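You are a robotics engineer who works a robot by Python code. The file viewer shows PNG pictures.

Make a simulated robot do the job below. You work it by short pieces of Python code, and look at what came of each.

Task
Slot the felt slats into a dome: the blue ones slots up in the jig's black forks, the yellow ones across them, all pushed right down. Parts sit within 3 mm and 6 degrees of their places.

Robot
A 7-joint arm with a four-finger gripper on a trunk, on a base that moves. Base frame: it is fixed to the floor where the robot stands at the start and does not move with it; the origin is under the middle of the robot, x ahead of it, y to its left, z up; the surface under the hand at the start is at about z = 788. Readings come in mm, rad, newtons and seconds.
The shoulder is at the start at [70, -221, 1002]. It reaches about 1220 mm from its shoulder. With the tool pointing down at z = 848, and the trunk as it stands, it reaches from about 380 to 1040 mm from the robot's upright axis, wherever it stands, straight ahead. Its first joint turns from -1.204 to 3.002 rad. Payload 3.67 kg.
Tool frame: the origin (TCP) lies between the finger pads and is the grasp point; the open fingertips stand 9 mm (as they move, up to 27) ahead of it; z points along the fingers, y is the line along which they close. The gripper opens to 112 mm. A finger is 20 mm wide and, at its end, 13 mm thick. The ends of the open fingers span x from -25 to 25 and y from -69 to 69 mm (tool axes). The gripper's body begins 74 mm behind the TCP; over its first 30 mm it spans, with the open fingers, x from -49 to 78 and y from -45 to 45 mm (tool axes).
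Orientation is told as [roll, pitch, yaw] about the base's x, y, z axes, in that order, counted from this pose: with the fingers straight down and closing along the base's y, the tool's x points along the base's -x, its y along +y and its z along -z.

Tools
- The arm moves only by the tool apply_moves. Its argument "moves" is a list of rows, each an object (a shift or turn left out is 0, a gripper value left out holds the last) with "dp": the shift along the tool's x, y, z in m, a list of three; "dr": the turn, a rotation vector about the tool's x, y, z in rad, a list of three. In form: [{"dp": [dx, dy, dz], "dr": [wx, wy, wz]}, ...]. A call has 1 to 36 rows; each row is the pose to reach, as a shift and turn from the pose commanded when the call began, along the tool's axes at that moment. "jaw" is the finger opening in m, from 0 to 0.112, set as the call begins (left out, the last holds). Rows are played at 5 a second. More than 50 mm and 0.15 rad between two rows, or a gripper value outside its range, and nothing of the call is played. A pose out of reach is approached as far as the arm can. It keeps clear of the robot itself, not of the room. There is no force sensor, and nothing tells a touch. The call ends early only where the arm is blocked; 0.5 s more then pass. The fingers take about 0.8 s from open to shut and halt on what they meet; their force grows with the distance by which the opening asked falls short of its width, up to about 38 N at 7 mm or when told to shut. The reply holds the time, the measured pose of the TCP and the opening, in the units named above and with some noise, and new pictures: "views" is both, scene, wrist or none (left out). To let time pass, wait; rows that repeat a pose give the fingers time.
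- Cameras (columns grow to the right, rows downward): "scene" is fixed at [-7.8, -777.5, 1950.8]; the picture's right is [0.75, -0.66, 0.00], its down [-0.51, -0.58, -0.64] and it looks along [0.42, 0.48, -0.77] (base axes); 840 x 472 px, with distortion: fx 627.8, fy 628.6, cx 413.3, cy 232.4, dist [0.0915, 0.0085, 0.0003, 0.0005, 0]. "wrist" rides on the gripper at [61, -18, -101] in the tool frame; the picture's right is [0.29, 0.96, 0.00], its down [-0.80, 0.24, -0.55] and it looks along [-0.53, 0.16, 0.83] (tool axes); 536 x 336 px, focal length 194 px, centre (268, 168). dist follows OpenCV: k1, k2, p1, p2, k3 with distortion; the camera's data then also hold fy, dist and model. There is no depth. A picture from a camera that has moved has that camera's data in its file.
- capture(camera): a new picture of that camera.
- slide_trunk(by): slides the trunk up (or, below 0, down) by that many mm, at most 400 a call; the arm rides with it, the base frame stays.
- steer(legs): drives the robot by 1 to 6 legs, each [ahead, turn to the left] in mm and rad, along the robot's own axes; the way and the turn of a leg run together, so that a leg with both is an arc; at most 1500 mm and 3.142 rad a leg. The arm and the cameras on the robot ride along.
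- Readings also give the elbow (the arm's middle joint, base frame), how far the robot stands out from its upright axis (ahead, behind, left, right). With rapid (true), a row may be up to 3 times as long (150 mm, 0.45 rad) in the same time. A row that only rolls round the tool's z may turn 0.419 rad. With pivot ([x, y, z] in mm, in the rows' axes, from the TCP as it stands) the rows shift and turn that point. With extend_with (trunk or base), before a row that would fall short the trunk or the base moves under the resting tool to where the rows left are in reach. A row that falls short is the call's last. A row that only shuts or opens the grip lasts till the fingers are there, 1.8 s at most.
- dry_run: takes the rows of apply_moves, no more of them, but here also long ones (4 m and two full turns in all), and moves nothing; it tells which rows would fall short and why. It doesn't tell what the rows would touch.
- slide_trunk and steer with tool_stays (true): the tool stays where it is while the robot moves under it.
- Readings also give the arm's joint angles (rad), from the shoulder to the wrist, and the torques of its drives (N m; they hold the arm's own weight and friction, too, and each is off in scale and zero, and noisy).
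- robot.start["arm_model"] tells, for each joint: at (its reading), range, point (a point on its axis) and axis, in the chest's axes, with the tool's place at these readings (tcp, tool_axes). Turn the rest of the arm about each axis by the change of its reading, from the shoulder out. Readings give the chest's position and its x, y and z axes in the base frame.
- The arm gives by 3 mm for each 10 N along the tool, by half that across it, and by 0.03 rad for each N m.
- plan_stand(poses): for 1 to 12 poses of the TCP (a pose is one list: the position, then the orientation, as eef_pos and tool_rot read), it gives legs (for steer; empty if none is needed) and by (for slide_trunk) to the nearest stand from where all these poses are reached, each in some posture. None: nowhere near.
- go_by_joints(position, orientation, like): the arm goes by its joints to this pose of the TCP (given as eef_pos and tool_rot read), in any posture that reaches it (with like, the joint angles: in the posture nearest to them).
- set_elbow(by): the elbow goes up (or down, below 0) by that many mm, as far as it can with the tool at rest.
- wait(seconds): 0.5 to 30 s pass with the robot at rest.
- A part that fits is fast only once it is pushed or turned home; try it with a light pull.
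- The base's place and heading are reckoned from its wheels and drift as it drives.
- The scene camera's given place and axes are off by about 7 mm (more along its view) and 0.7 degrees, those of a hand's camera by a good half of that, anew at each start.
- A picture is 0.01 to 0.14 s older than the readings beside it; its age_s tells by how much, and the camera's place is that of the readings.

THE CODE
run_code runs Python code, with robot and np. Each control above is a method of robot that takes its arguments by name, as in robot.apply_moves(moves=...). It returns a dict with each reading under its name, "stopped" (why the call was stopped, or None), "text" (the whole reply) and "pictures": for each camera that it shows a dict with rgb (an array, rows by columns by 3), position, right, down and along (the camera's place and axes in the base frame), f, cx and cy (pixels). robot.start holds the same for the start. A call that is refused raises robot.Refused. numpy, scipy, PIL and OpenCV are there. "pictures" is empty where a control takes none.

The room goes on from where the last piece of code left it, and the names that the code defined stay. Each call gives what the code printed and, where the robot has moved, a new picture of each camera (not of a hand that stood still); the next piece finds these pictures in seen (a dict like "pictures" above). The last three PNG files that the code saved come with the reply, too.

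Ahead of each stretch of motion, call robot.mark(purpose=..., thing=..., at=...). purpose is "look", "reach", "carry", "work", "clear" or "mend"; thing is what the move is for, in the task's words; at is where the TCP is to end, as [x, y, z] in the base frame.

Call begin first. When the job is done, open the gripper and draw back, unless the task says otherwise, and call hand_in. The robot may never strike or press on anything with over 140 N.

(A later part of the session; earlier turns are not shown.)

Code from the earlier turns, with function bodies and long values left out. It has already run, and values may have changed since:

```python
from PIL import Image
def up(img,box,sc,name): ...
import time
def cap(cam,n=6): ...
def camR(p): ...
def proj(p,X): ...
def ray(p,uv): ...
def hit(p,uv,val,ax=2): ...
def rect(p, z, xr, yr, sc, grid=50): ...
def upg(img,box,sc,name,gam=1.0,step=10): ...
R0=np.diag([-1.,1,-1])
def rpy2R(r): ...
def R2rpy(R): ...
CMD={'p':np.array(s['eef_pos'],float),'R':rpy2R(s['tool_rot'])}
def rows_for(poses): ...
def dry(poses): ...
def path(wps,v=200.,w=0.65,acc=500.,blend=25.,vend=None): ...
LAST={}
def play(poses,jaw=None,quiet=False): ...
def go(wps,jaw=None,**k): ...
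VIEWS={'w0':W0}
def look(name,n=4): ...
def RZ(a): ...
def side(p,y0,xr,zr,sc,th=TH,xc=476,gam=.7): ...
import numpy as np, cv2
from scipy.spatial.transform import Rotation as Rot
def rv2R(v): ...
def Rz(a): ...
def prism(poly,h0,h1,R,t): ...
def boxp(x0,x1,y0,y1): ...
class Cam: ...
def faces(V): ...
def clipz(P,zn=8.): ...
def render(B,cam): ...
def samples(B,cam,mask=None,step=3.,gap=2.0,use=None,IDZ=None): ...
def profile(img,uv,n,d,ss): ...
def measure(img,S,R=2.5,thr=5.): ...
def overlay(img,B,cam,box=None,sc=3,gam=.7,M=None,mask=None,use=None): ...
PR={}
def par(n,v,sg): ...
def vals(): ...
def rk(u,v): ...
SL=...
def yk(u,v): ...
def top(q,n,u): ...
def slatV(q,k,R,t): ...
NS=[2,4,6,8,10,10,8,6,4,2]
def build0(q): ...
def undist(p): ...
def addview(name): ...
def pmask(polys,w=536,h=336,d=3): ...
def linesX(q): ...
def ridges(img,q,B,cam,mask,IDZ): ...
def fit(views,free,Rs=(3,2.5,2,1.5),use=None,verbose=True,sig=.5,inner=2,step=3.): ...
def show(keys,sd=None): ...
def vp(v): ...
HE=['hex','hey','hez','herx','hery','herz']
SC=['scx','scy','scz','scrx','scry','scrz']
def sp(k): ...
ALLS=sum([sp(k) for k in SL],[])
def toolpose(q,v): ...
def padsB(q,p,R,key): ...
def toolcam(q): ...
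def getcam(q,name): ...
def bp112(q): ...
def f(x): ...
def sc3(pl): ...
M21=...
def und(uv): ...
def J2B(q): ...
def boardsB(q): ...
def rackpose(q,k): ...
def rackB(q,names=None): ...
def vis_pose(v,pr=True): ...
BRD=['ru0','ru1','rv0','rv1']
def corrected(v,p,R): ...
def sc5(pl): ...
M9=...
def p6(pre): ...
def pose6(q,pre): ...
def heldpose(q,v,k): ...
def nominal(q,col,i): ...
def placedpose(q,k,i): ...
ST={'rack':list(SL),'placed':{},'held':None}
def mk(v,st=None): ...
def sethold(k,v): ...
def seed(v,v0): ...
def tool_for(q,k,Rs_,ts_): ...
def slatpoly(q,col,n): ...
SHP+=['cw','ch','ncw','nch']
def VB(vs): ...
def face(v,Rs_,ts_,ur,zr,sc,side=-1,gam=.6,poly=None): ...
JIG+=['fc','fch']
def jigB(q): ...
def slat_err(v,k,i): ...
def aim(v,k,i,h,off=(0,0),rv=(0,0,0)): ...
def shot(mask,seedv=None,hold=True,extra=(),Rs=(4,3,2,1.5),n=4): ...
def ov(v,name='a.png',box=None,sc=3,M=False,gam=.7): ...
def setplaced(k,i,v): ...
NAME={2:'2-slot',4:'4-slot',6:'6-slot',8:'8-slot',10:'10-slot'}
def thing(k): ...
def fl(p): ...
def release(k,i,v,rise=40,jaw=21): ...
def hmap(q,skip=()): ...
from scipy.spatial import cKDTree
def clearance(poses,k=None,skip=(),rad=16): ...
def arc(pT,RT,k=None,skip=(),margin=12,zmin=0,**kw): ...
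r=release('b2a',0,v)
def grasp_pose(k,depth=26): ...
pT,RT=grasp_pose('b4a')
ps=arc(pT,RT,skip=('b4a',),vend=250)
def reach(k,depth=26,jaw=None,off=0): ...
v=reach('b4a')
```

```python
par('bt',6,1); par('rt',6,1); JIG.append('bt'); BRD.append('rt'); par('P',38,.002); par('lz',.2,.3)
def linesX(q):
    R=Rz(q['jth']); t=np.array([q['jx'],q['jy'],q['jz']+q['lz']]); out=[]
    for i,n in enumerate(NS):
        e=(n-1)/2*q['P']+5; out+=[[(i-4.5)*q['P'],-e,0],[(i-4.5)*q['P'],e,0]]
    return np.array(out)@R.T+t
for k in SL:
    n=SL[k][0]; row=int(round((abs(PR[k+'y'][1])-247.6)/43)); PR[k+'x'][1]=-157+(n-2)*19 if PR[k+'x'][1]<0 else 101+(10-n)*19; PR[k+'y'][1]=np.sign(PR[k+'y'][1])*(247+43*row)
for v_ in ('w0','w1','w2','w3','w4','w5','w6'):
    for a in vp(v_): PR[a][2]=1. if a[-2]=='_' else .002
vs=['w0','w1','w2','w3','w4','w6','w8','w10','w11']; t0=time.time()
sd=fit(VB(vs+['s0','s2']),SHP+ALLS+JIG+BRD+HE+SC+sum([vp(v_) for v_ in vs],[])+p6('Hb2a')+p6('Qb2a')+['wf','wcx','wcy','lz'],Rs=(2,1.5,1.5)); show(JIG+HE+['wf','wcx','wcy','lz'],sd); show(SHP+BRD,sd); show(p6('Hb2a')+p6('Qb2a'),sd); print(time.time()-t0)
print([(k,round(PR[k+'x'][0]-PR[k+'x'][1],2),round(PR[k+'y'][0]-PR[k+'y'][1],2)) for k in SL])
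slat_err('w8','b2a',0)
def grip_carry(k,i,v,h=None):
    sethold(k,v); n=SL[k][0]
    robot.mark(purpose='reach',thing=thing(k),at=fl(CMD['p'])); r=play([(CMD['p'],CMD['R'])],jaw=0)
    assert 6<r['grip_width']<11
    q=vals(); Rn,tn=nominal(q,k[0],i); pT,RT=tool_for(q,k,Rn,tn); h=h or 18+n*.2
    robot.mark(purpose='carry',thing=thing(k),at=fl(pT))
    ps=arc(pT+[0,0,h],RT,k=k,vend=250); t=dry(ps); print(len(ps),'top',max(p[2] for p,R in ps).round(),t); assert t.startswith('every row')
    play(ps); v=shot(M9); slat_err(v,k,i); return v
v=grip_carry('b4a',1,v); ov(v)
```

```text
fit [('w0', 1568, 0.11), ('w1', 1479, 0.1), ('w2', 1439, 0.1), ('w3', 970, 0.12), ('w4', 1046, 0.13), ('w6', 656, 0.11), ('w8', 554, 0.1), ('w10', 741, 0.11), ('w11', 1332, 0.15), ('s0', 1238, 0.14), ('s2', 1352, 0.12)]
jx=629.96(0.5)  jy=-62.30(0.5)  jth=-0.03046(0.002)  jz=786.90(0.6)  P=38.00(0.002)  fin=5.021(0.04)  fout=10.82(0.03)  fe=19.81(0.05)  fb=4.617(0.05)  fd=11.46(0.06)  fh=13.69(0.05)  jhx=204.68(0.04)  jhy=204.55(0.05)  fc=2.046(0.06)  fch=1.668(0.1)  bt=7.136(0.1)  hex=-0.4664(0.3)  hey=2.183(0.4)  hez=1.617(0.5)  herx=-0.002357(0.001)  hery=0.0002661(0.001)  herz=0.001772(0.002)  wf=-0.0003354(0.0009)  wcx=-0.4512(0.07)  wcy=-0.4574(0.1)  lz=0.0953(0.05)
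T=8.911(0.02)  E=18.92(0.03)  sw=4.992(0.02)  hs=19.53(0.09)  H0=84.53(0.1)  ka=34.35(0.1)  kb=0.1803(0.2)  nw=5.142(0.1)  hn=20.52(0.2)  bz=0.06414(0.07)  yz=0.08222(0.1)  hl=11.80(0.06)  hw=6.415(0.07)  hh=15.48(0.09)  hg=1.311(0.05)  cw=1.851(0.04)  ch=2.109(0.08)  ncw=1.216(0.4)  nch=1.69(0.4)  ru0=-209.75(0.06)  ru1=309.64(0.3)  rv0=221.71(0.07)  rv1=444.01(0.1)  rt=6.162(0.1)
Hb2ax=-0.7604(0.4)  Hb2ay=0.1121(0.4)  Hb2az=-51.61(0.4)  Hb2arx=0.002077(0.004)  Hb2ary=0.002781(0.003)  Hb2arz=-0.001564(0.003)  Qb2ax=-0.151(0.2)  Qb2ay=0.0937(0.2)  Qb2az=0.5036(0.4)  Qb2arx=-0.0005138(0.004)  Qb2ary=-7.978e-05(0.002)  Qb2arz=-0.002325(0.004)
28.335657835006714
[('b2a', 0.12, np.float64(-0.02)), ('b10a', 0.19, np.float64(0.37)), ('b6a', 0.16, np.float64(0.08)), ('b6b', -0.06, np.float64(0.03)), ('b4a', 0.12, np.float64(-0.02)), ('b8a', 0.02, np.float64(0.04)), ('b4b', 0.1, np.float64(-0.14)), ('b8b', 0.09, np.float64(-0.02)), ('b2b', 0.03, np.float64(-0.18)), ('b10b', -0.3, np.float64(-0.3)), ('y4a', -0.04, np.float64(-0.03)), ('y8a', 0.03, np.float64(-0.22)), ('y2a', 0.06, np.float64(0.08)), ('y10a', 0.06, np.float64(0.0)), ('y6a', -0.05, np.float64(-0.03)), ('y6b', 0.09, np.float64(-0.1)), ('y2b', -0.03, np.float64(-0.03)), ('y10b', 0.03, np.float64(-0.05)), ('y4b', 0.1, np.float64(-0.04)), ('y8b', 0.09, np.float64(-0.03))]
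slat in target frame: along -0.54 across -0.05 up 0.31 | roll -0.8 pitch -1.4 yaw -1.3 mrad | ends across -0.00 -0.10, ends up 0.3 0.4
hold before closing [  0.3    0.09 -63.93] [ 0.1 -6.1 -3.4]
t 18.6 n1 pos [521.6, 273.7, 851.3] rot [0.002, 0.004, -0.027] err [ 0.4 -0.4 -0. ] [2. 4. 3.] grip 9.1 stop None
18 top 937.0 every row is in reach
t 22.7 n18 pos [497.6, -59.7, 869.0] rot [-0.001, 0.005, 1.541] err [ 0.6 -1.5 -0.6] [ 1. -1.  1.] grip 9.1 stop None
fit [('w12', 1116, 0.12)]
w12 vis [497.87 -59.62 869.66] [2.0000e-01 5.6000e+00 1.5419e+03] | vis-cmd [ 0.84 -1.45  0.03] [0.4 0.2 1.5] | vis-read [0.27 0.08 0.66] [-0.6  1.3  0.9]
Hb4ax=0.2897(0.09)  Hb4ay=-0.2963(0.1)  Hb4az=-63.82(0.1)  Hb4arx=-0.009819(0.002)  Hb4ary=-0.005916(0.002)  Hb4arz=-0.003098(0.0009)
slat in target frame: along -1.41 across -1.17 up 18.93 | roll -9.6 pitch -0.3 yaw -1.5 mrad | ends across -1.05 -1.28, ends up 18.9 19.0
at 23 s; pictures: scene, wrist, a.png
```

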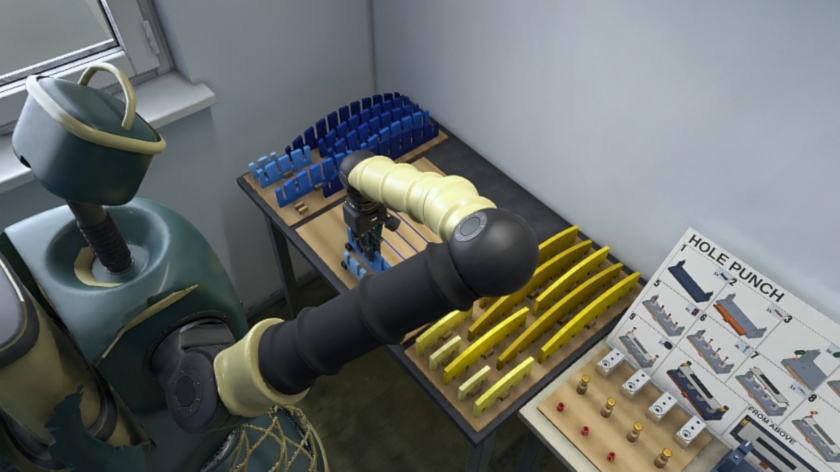

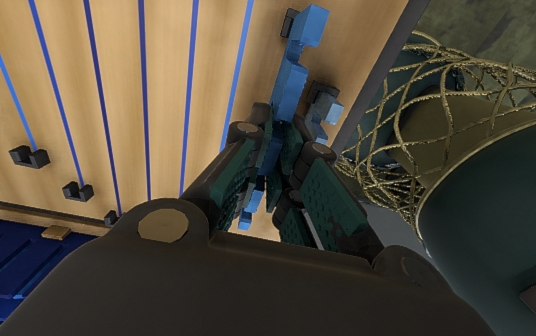

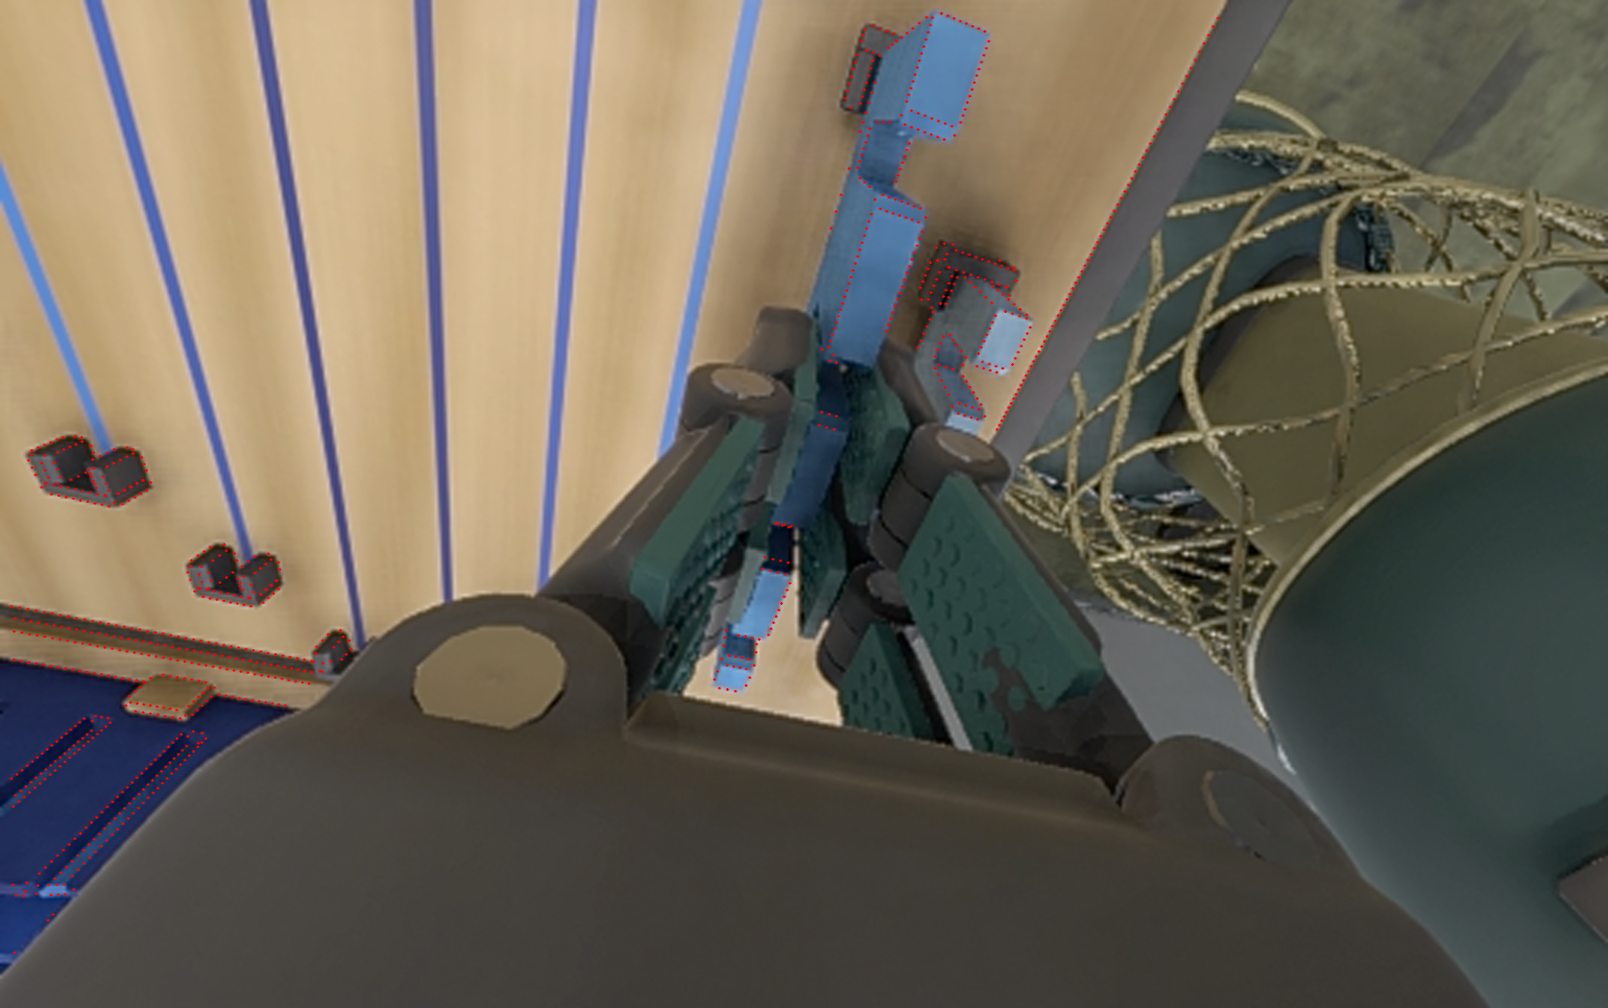

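```python
def sethold(k,v):
    q=vals(); p,R=toolpose(q,v); Rg=R@R0; Rs_,ts_=rackpose(q,k); th=Rg.T@(ts_-p); rv=Rot.from_matrix(Rg.T@Rs_).as_rotvec()
    for n,val,sg in zip(p6('H'+k),[th[0],0,th[2],0,rv[1],-.002],[.4,.2,.4,.0015,.002,.002]): par(n,val,sg)
    ST['rack'].remove(k); ST['held']=k
par('Hb4arx',0,.0015); par('Hb4ay',0,.2); par('Hb4arz',-.002,.002)
sd=fit([(v,VIEWS[v]['bf'])],vp(v)+p6('Hb4a'),Rs=(2,1.5),step=2); show(p6('Hb4a'),sd); slat_err(v,'b4a',1)
def insert_blue(k,i,v,h1=16.5,push=-2.5):
    a=aim(v,k,i,h1+SL[k][0]*.1); b=aim(v,k,i,push)
    keep=dict(CMD); CMD['p'],CMD['R']=a; ps=path([b],v=40); CMD.update(keep)
    play([a]+ps); v=shot(M9); t,rv=slat_err(v,k,i); return v,t,rv
v,t,rv=insert_blue('b4a',1,v); ov(v,box=(200,0,380,240),sc=5);
```

```text
fit [('w12', 1114, 0.12)]
Hb4ax=0.201(0.09)  Hb4ay=0.09615(0.08)  Hb4az=-63.73(0.1)  Hb4arx=-0.002422(0.001)  Hb4ary=-0.004408(0.002)  Hb4arz=-0.002833(0.0008)
slat in target frame: along -1.50 across -0.77 up 19.03 | roll -2.2 pitch 1.2 yaw -1.3 mrad | ends across -0.67 -0.87, ends up 19.1 18.9
t 23.7 n4 pos [495.3, -56.2, 850.0] rot [-0.001, 0.005, 1.541] err [-1.1  0.5  1.9] [-0. -3. -1.] grip 9.1 stop None
fit [('w13', 1045, 0.12)]
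w13 vis [496.64 -57.91 851.01] [-4.0000e-01  5.6000e+00  1.5416e+03] | vis-cmd [ 0.2  -1.19  2.91] [-0.8 -2.5 -0. ] | vis-read [ 1.34 -1.71  1.01] [-0.6  0.7  0.6]
Hb4ax=0.2105(0.09)  Hb4ay=0.07503(0.08)  Hb4az=-63.75(0.1)  Hb4arx=-0.002177(0.001)  Hb4ary=-0.004476(0.002)  Hb4arz=-0.002624(0.0008)
slat in target frame: along 0.18 across 0.45 up 0.37 | roll -2.5 pitch 1.1 yaw -1.3 mrad | ends across 0.55 0.35, ends up 0.5 0.3
at 24 s; pictures: scene, wrist, a.png
```

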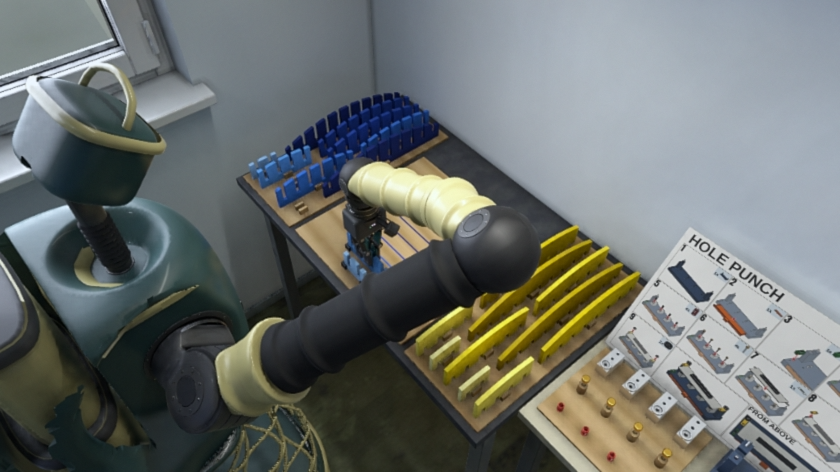

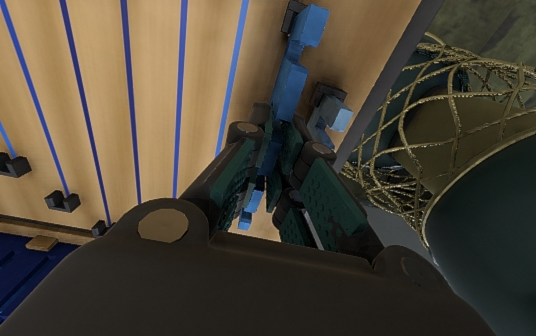

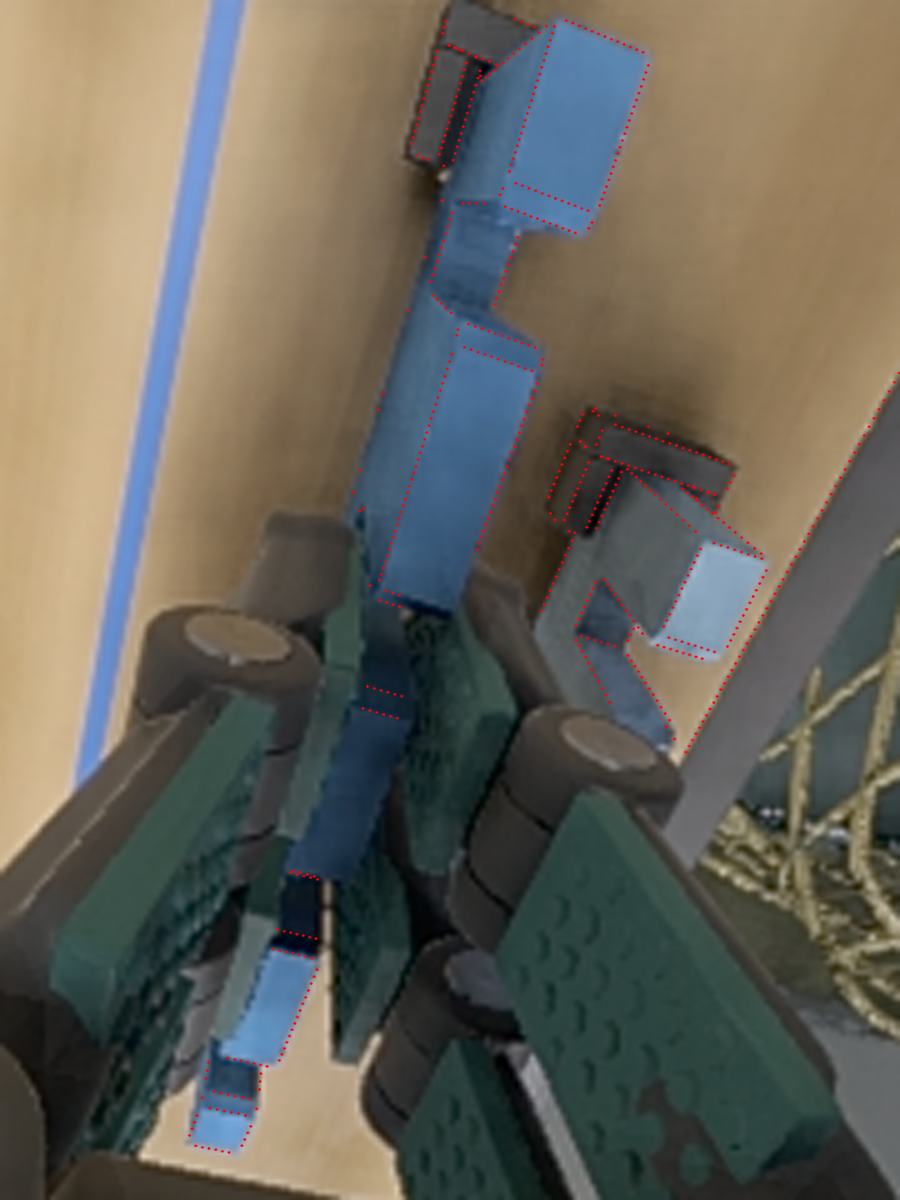

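```python
FF={'b':np.array([.5,-1.3,0.]),'y':np.zeros(3)}
def grip_carry(k,i,v,h=None):
    sethold(k,v); n=SL[k][0]
    robot.mark(purpose='reach',thing=thing(k),at=fl(CMD['p'])); r=play([(CMD['p'],CMD['R'])],jaw=0)
    assert 6<r['grip_width']<11
    q=vals(); Rn,tn=nominal(q,k[0],i); pT,RT=tool_for(q,k,Rn,tn); h=h or 18+n*.2
    robot.mark(purpose='carry',thing=thing(k),at=fl(pT))
    ps=arc(pT+[0,0,h]-FF[k[0]],RT,k=k,vend=250); t=dry(ps); print(len(ps),'top',max(p[2] for p,R in ps).round(),t); assert t.startswith('every row')
    play(ps); v=shot(M9); slat_err(v,k,i); return v
def reach(k,depth=26,jaw=None,off=0):
    pT,RT=grasp_pose(k,depth); pT=pT+RT@R0@[off,0,0]; ps=arc(pT,RT,skip=(k,),zmin=pT[2]+depth+36,vend=250)
    t=dry(ps); assert t.startswith('every row'),t
    robot.mark(purpose='reach',thing=thing(k),at=fl(pT)); play(ps,jaw)
    v=shot(M21,extra=sp(k)); show(sp(k)); q=vals(); p,R=toolpose(q,v); Rs_,ts_=rackpose(q,k); e=(R@R0).T@(ts_-p)
    print('slat in hand frame',e.round(2),(Rot.from_matrix((R@R0).T@Rs_).as_rotvec()*1000).round(1)); VIEWS[v]['e']=e; return v
def letgo(k,i,v):
    release(k,i,v); v=shot(M21,extra=p6('Q'+k)); show(p6('Q'+k),VIEWS[v]['sd']); return v
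np.set_printoptions(suppress=True)
v=letgo('b4a',1,v)
v=reach('b6a'); assert abs(VIEWS[v]['e'][1])<1.5
v=grip_carry('b6a',2,v); ov(v);
```

```text
slat in target frame: along 0.18 across 0.45 up 0.37 | roll -2.5 pitch 1.1 yaw -1.3 mrad | ends across 0.55 0.35, ends up 0.5 0.3
t 25.1 n5 pos [497.1, -56.2, 889.7] rot [-0.001, 0.004, 1.541] err [ 0.7  0.5 -0.3] [ 1. -3. -1.] grip 21.8 stop None
fit [('w14', 1194, 0.12)]
w14 vis [496.67 -57.08 890.33] [  -0.1    4.4 1541.7] | vis-cmd [ 0.24 -0.35  0.32] [ 0.4 -2.3  0.1] | vis-read [-0.43 -0.88  0.63] [-0.3  0.9  0.7]
Qb4ax=0.336(0.1)  Qb4ay=0.101(0.2)  Qb4az=0.5844(0.2)  Qb4arx=0.0007543(0.003)  Qb4ary=-0.0001561(0.002)  Qb4arz=-0.002732(0.001)
t 29.1 n17 pos [558.0, 230.6, 860.8] rot [0.0, -0.001, -0.029] err [ 0.   0.5 -0.9] [-0. -1.  1.] grip 21.8 stop None
fit [('w15', 2190, 0.16)]
w15 vis [557.81 229.27 861.54] [  0.3  -0.3 -28. ] | vis-cmd [-0.18 -0.83 -0.19] [ 0.3 -0.3  1.6] | vis-read [-0.19 -1.33  0.74] [0.3 0.7 1. ]
b6ax=-80.82  b6ay=289.88  b6ath=-0.000767
slat in hand frame [  0.16   0.62 -74.58] [-0.3  0.3 -3.2]
t 29.7 n1 pos [558.3, 230.6, 860.7] rot [0.0, -0.001, -0.029] err [ 0.3  0.5 -1. ] [-0. -1.  1.] grip 9.0 stop None
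19 top 954.0 every row is in reach
t 34.0 n19 pos [535.3, -58.5, 879.6] rot [0.002, 0.0, 1.538] err [ 0.8 -0.2 -1.1] [-0.  2. -4.] grip 9.0 stop None
fit [('w16', 1348, 0.13)]
w16 vis [534.53 -59.17 880.73] [   3.4    0.2 1538.5] | vis-cmd [ 0.03 -0.88  0.05] [-0.4  3.4 -3.8] | vis-read [-0.77 -0.67  1.13] [-0.2  1.4  0.5]
Hb6ax=0.904(0.1)  Hb6ay=0.1003(0.09)  Hb6az=-74.77(0.2)  Hb6arx=-0.0003573(0.001)  Hb6ary=-0.0006529(0.002)  Hb6arz=0.002467(0.0007)
slat in target frame: along 1.11 across 0.84 up 19.06 | roll 3.0 pitch -0.4 yaw 0.6 mrad | ends across 0.76 0.91, ends up 19.0 19.1
at 34 s; pictures: scene, wrist, a.png
```

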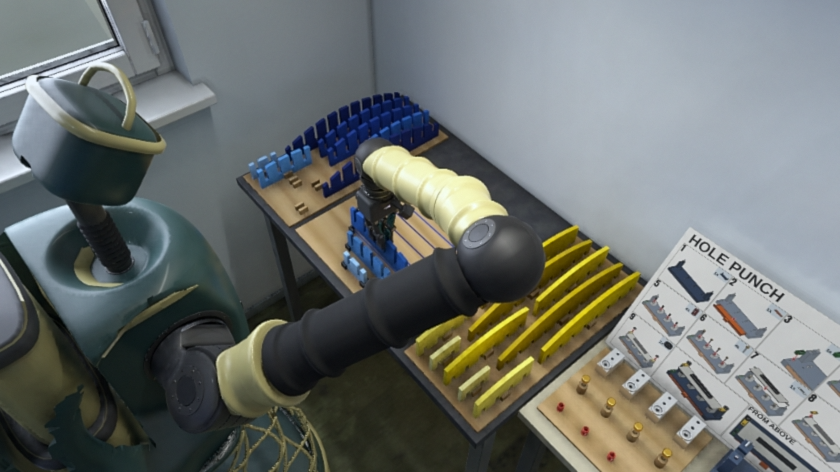

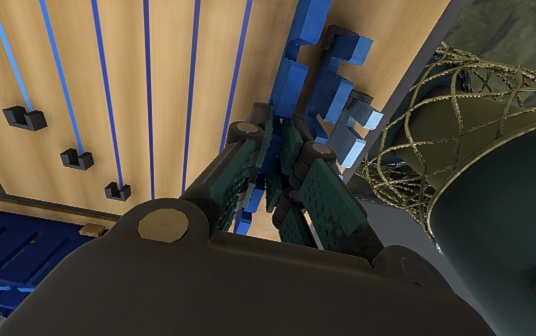

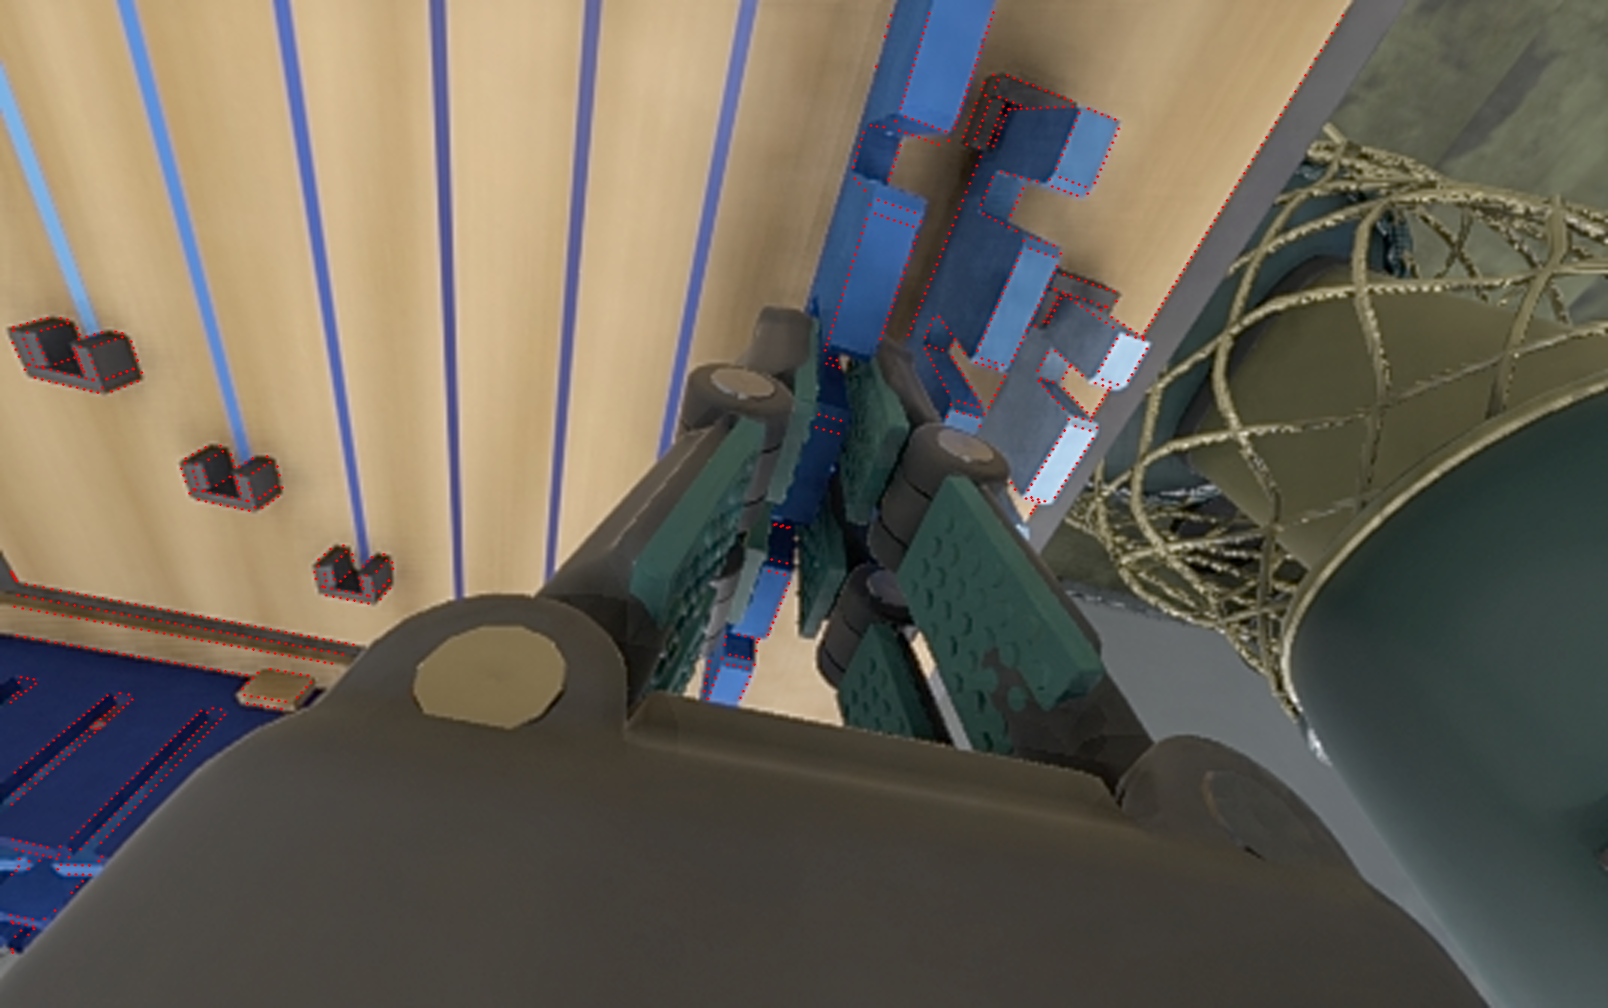

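```python
a=ov('w15',None,box=(225,0,345,245),sc=6,M=True,gam=.55); b=ov('w16',None,box=(225,0,345,245),sc=6,M=True,gam=.55)
Image.fromarray(np.hstack([a,b])).save('a.png')
Image.fromarray(np.hstack([upg(VIEWS[x]['rgb'],(225,0,345,245),6,None,.55,0) for x in ('w15','w16')])).save('b.png')
```

```text
at 34 s; pictures: a.png, b.png
```

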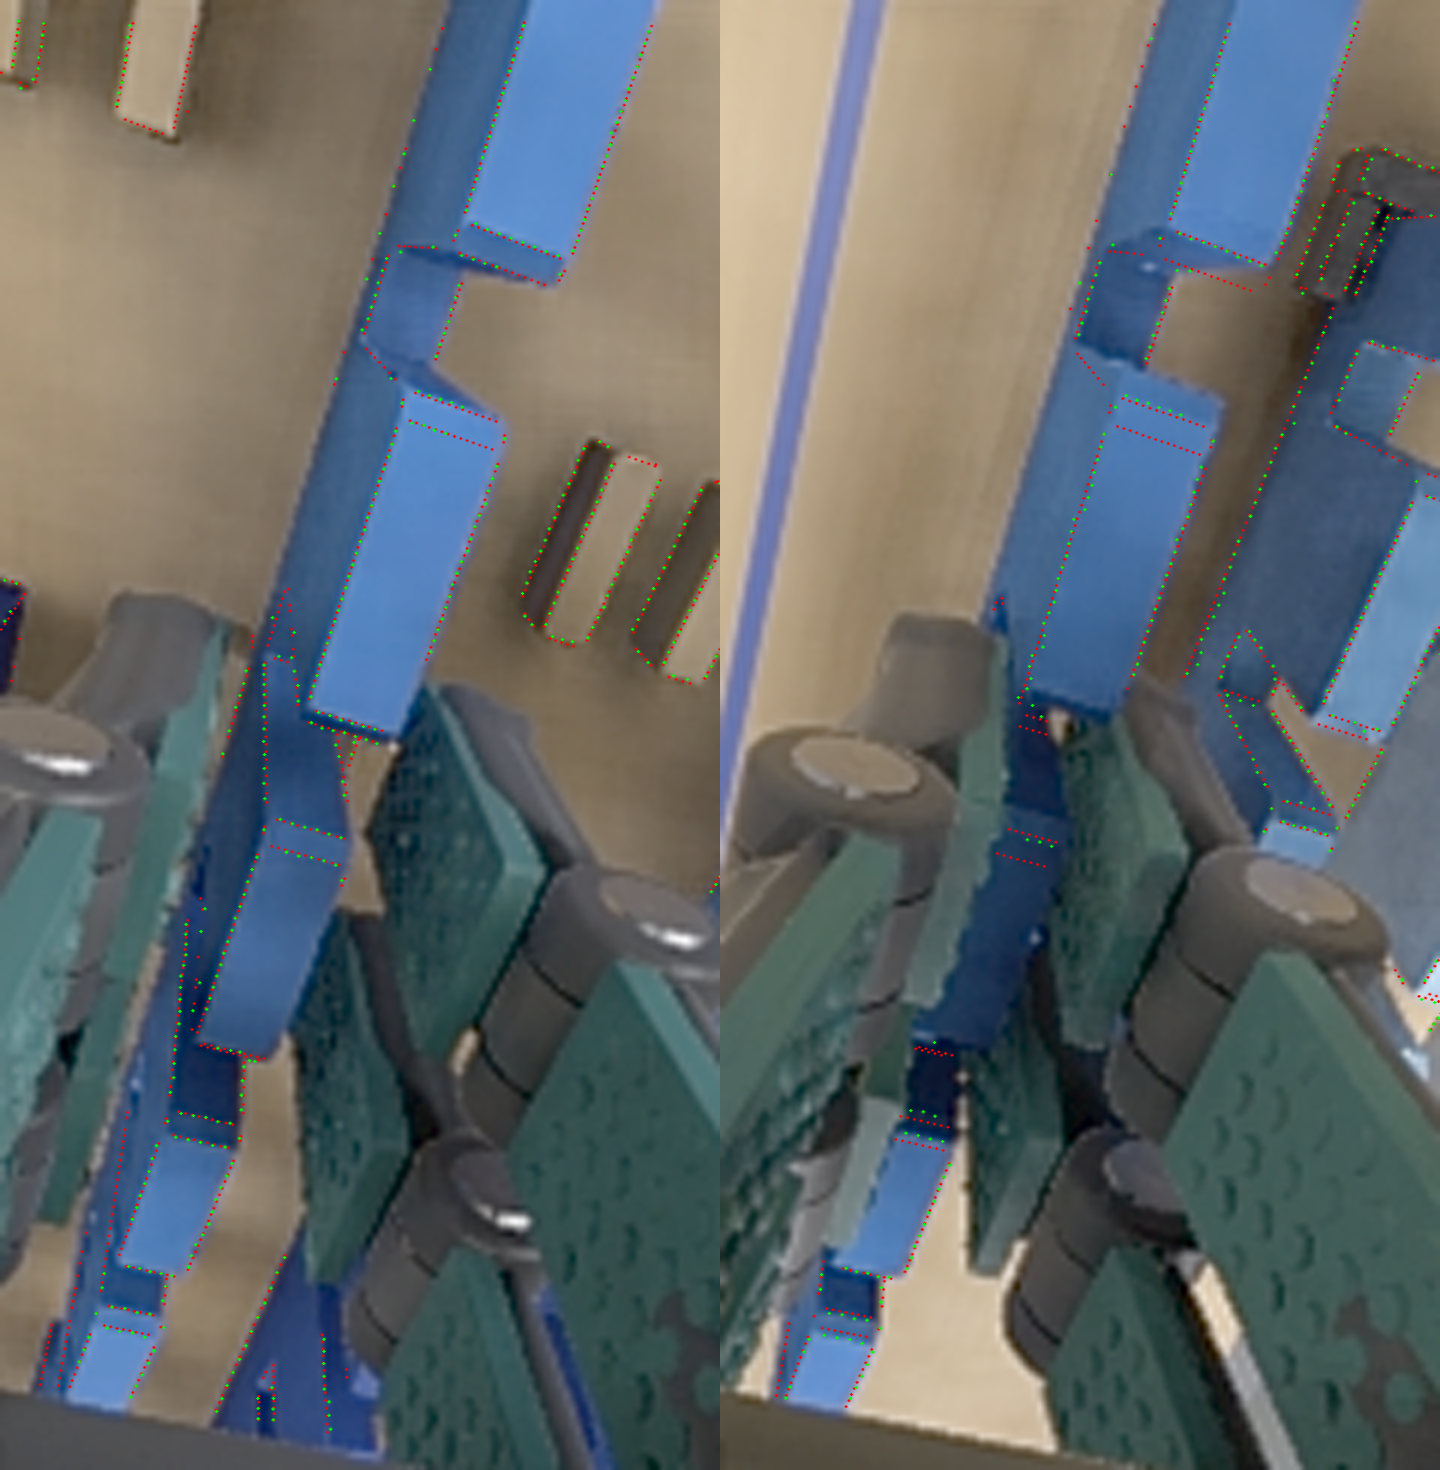

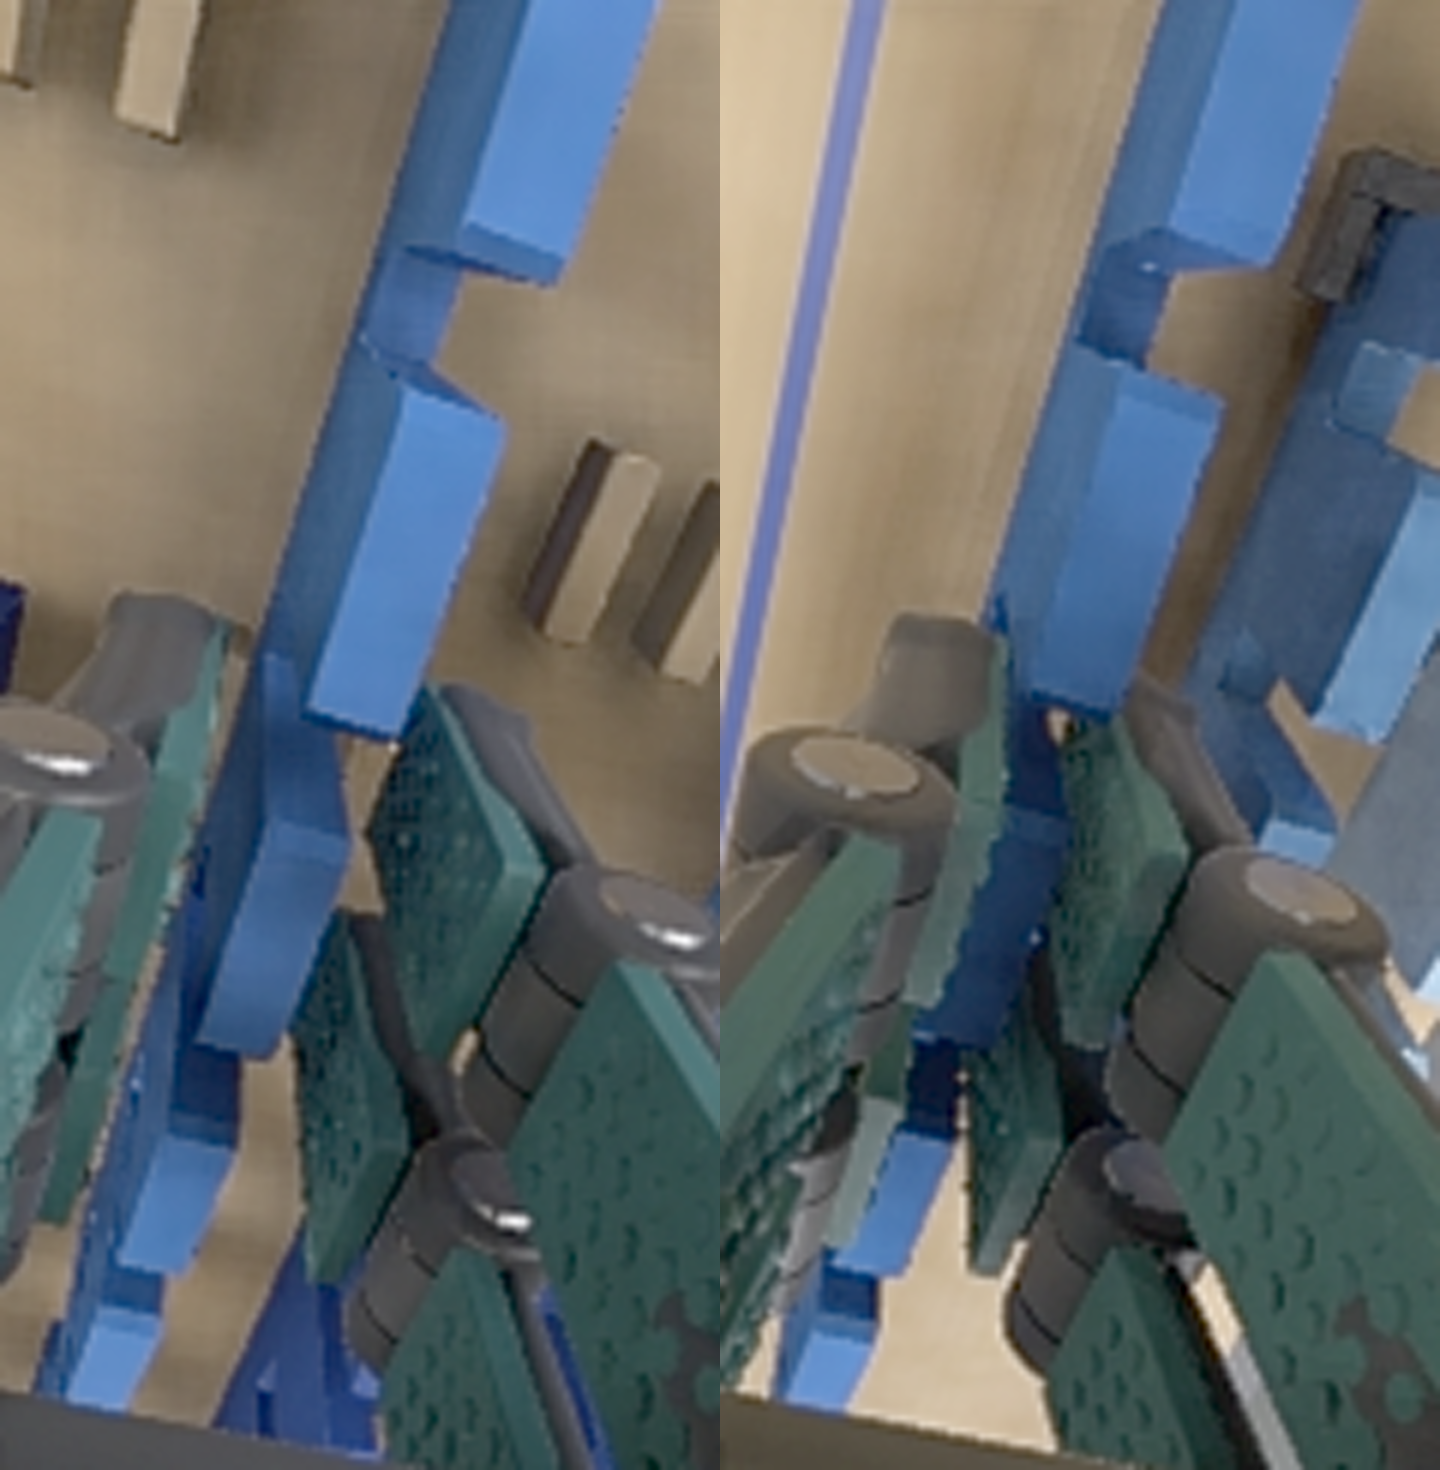

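```python
def refit_hold(v,k,starts=(-.04,-.02,0,.02,.04),pr=True):
    """fit the held slat from several pitch starts about the grip point; keep the best"""
    ks=p6('H'+k); base=[PR[a][1] for a in ks]; best=None; W=VIEWS[v]
    for a,sg in zip(ks,[3,.3,1.5,.002,.05,.004]): PR[a][2]=sg
    for s_ in starts:
        for a,b in zip(ks,base): PR[a][0]=b
        PR[ks[4]][0]+=s_; PR[ks[0]][0]+=s_*(base[2]+14)
        sd=fit([(v,W['bf'])],ks,Rs=(2,1.5,1.5),use=lambda n:n==k,step=1.5,verbose=False); r=W['M']['r']; score=np.mean(np.exp(-(r/.4)**2))
        if pr: print('start',s_,'score %.3f n %d'%(score,len(r)),np.round([PR[a][0] for a in ks],4))
        if best is None or score>best[0]: best=(score,[PR[a][0] for a in ks])
    for a,b in zip(ks,best[1]): PR[a][0]=b
    return best[0]
refit_hold('w16','b6a'); slat_err('w16','b6a',2)
a=ov('w16',None,box=(225,0,345,245),sc=6,M=True,gam=.55); Image.fromarray(a).save('a.png')
def scene(name,n=4):
    VIEWS[name]=cap('scene',n); addview(name); st=dict(ST); st['held']=None; mk(name,st); return name
scene('s3'); ov('s3','b.png',box=(235,85,455,320),sc=6);
```

```text
start -0.04 score 0.782 n 264 [  1.1923  -0.0181 -74.3377  -0.0009  -0.036   -0.0024]
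start -0.02 score 0.680 n 222 [  2.3229   0.1831 -75.4901  -0.0013  -0.0335  -0.002 ]
start 0 score 0.668 n 235 [  3.0465   0.2649 -76.1646  -0.0019  -0.0335  -0.002 ]
start 0.02 score 0.672 n 230 [  2.4678   0.2762 -76.1173  -0.0017  -0.0246  -0.0006]
start 0.04 score 0.696 n 230 [  1.6296   0.304  -76.2934  -0.0018  -0.012    0.0016]
slat in target frame: along 1.40 across 0.72 up 19.49 | roll 2.5 pitch -35.8 yaw -4.3 mrad | ends across 1.21 0.22, ends up 15.4 23.6
at 34 s; pictures: a.png, b.png
```

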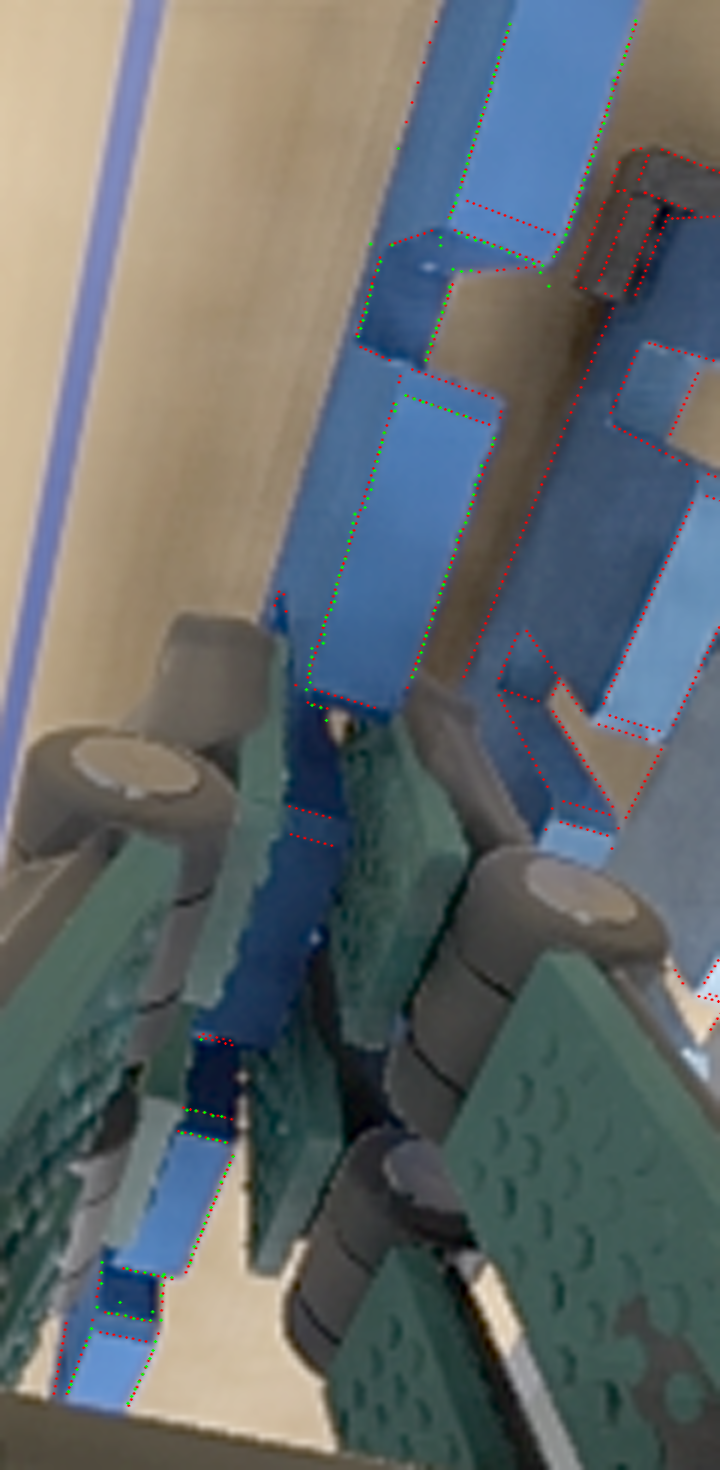

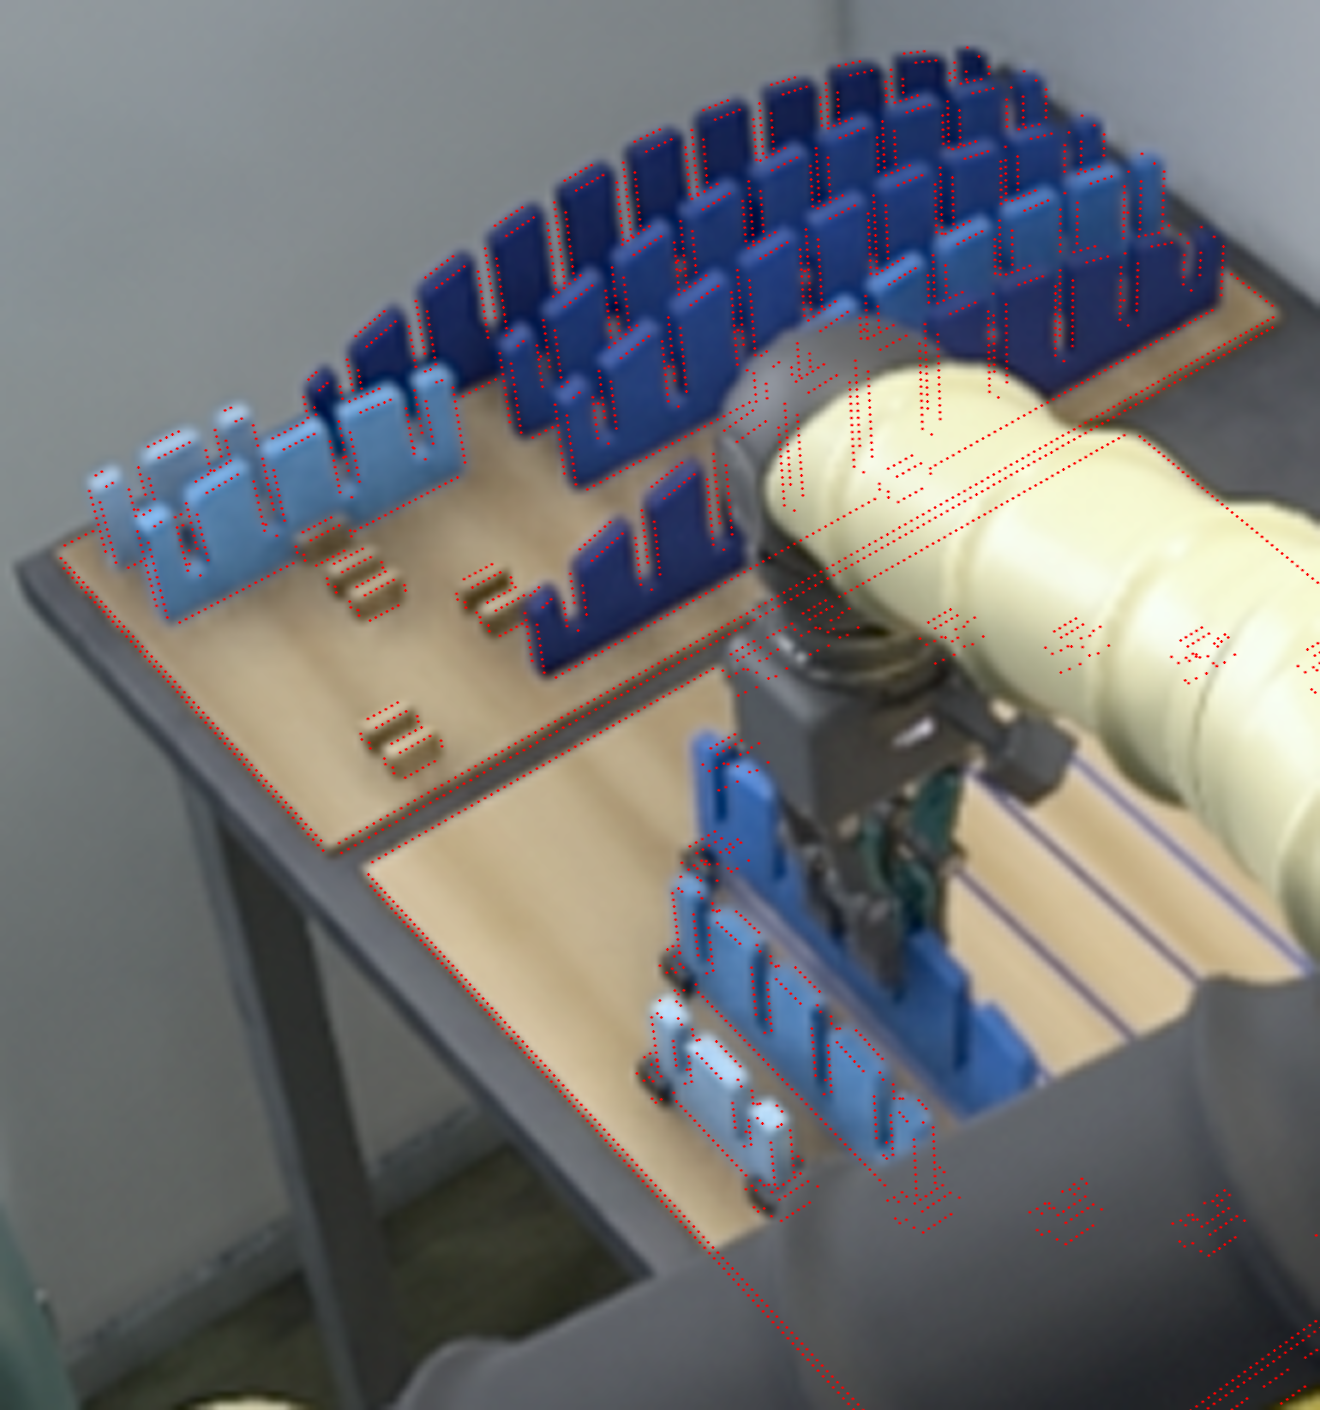

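```python
v='w16'; sd=fit([(v,VIEWS[v]['bf'])],vp(v)+p6('Hb6a'),Rs=(1.5,1.2),step=1.5); show(p6('Hb6a'),sd); slat_err(v,'b6a',2)
robot.mark(purpose='mend',thing=thing('b6a'),at=fl(aim(v,'b6a',2,17)[0]))
r=go([aim(v,'b6a',2,17)],v=40,w=.12)
v=shot(M9); slat_err(v,'b6a',2); ov(v,box=(225,0,345,245),sc=6,M=True,gam=.55);
```

```text
fit [('w16', 1757, 0.12)]
Hb6ax=1.185(0.1)  Hb6ay=0.02023(0.09)  Hb6az=-74.34(0.1)  Hb6arx=-0.0003416(0.001)  Hb6ary=-0.03594(0.002)  Hb6arz=-0.002445(0.0007)
slat in target frame: along 1.40 across 0.76 up 19.49 | roll 3.0 pitch -35.7 yaw -4.4 mrad | ends across 1.25 0.26, ends up 15.4 23.6
t 34.8 n2 pos [535.9, -57.2, 878.6] rot [-0.001, 0.037, 1.547] err [ 0.8 -0.1  0.4] [-2.  2.  0.] grip 9.0 stop None
fit [('w17', 1322, 0.13)]
w17 vis [535.11 -57.72 878.44] [   0.6   37.6 1547.4] | vis-cmd [ 0.04 -0.66  0.25] [-2.1  3.7  0.7] | vis-read [-0.79 -0.52 -0.16] [-0.6  1.7  0.3]
Hb6ax=1.172(0.2)  Hb6ay=0.01011(0.1)  Hb6az=-74.34(0.1)  Hb6arx=-0.0006303(0.001)  Hb6ary=-0.03569(0.002)  Hb6arz=-0.002371(0.0008)
slat in target frame: along 0.07 across -0.00 up 17.21 | roll -0.0 pitch 1.9 yaw 4.6 mrad | ends across -0.53 0.52, ends up 17.4 17.0
at 35 s; pictures: scene, wrist, a.png
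```

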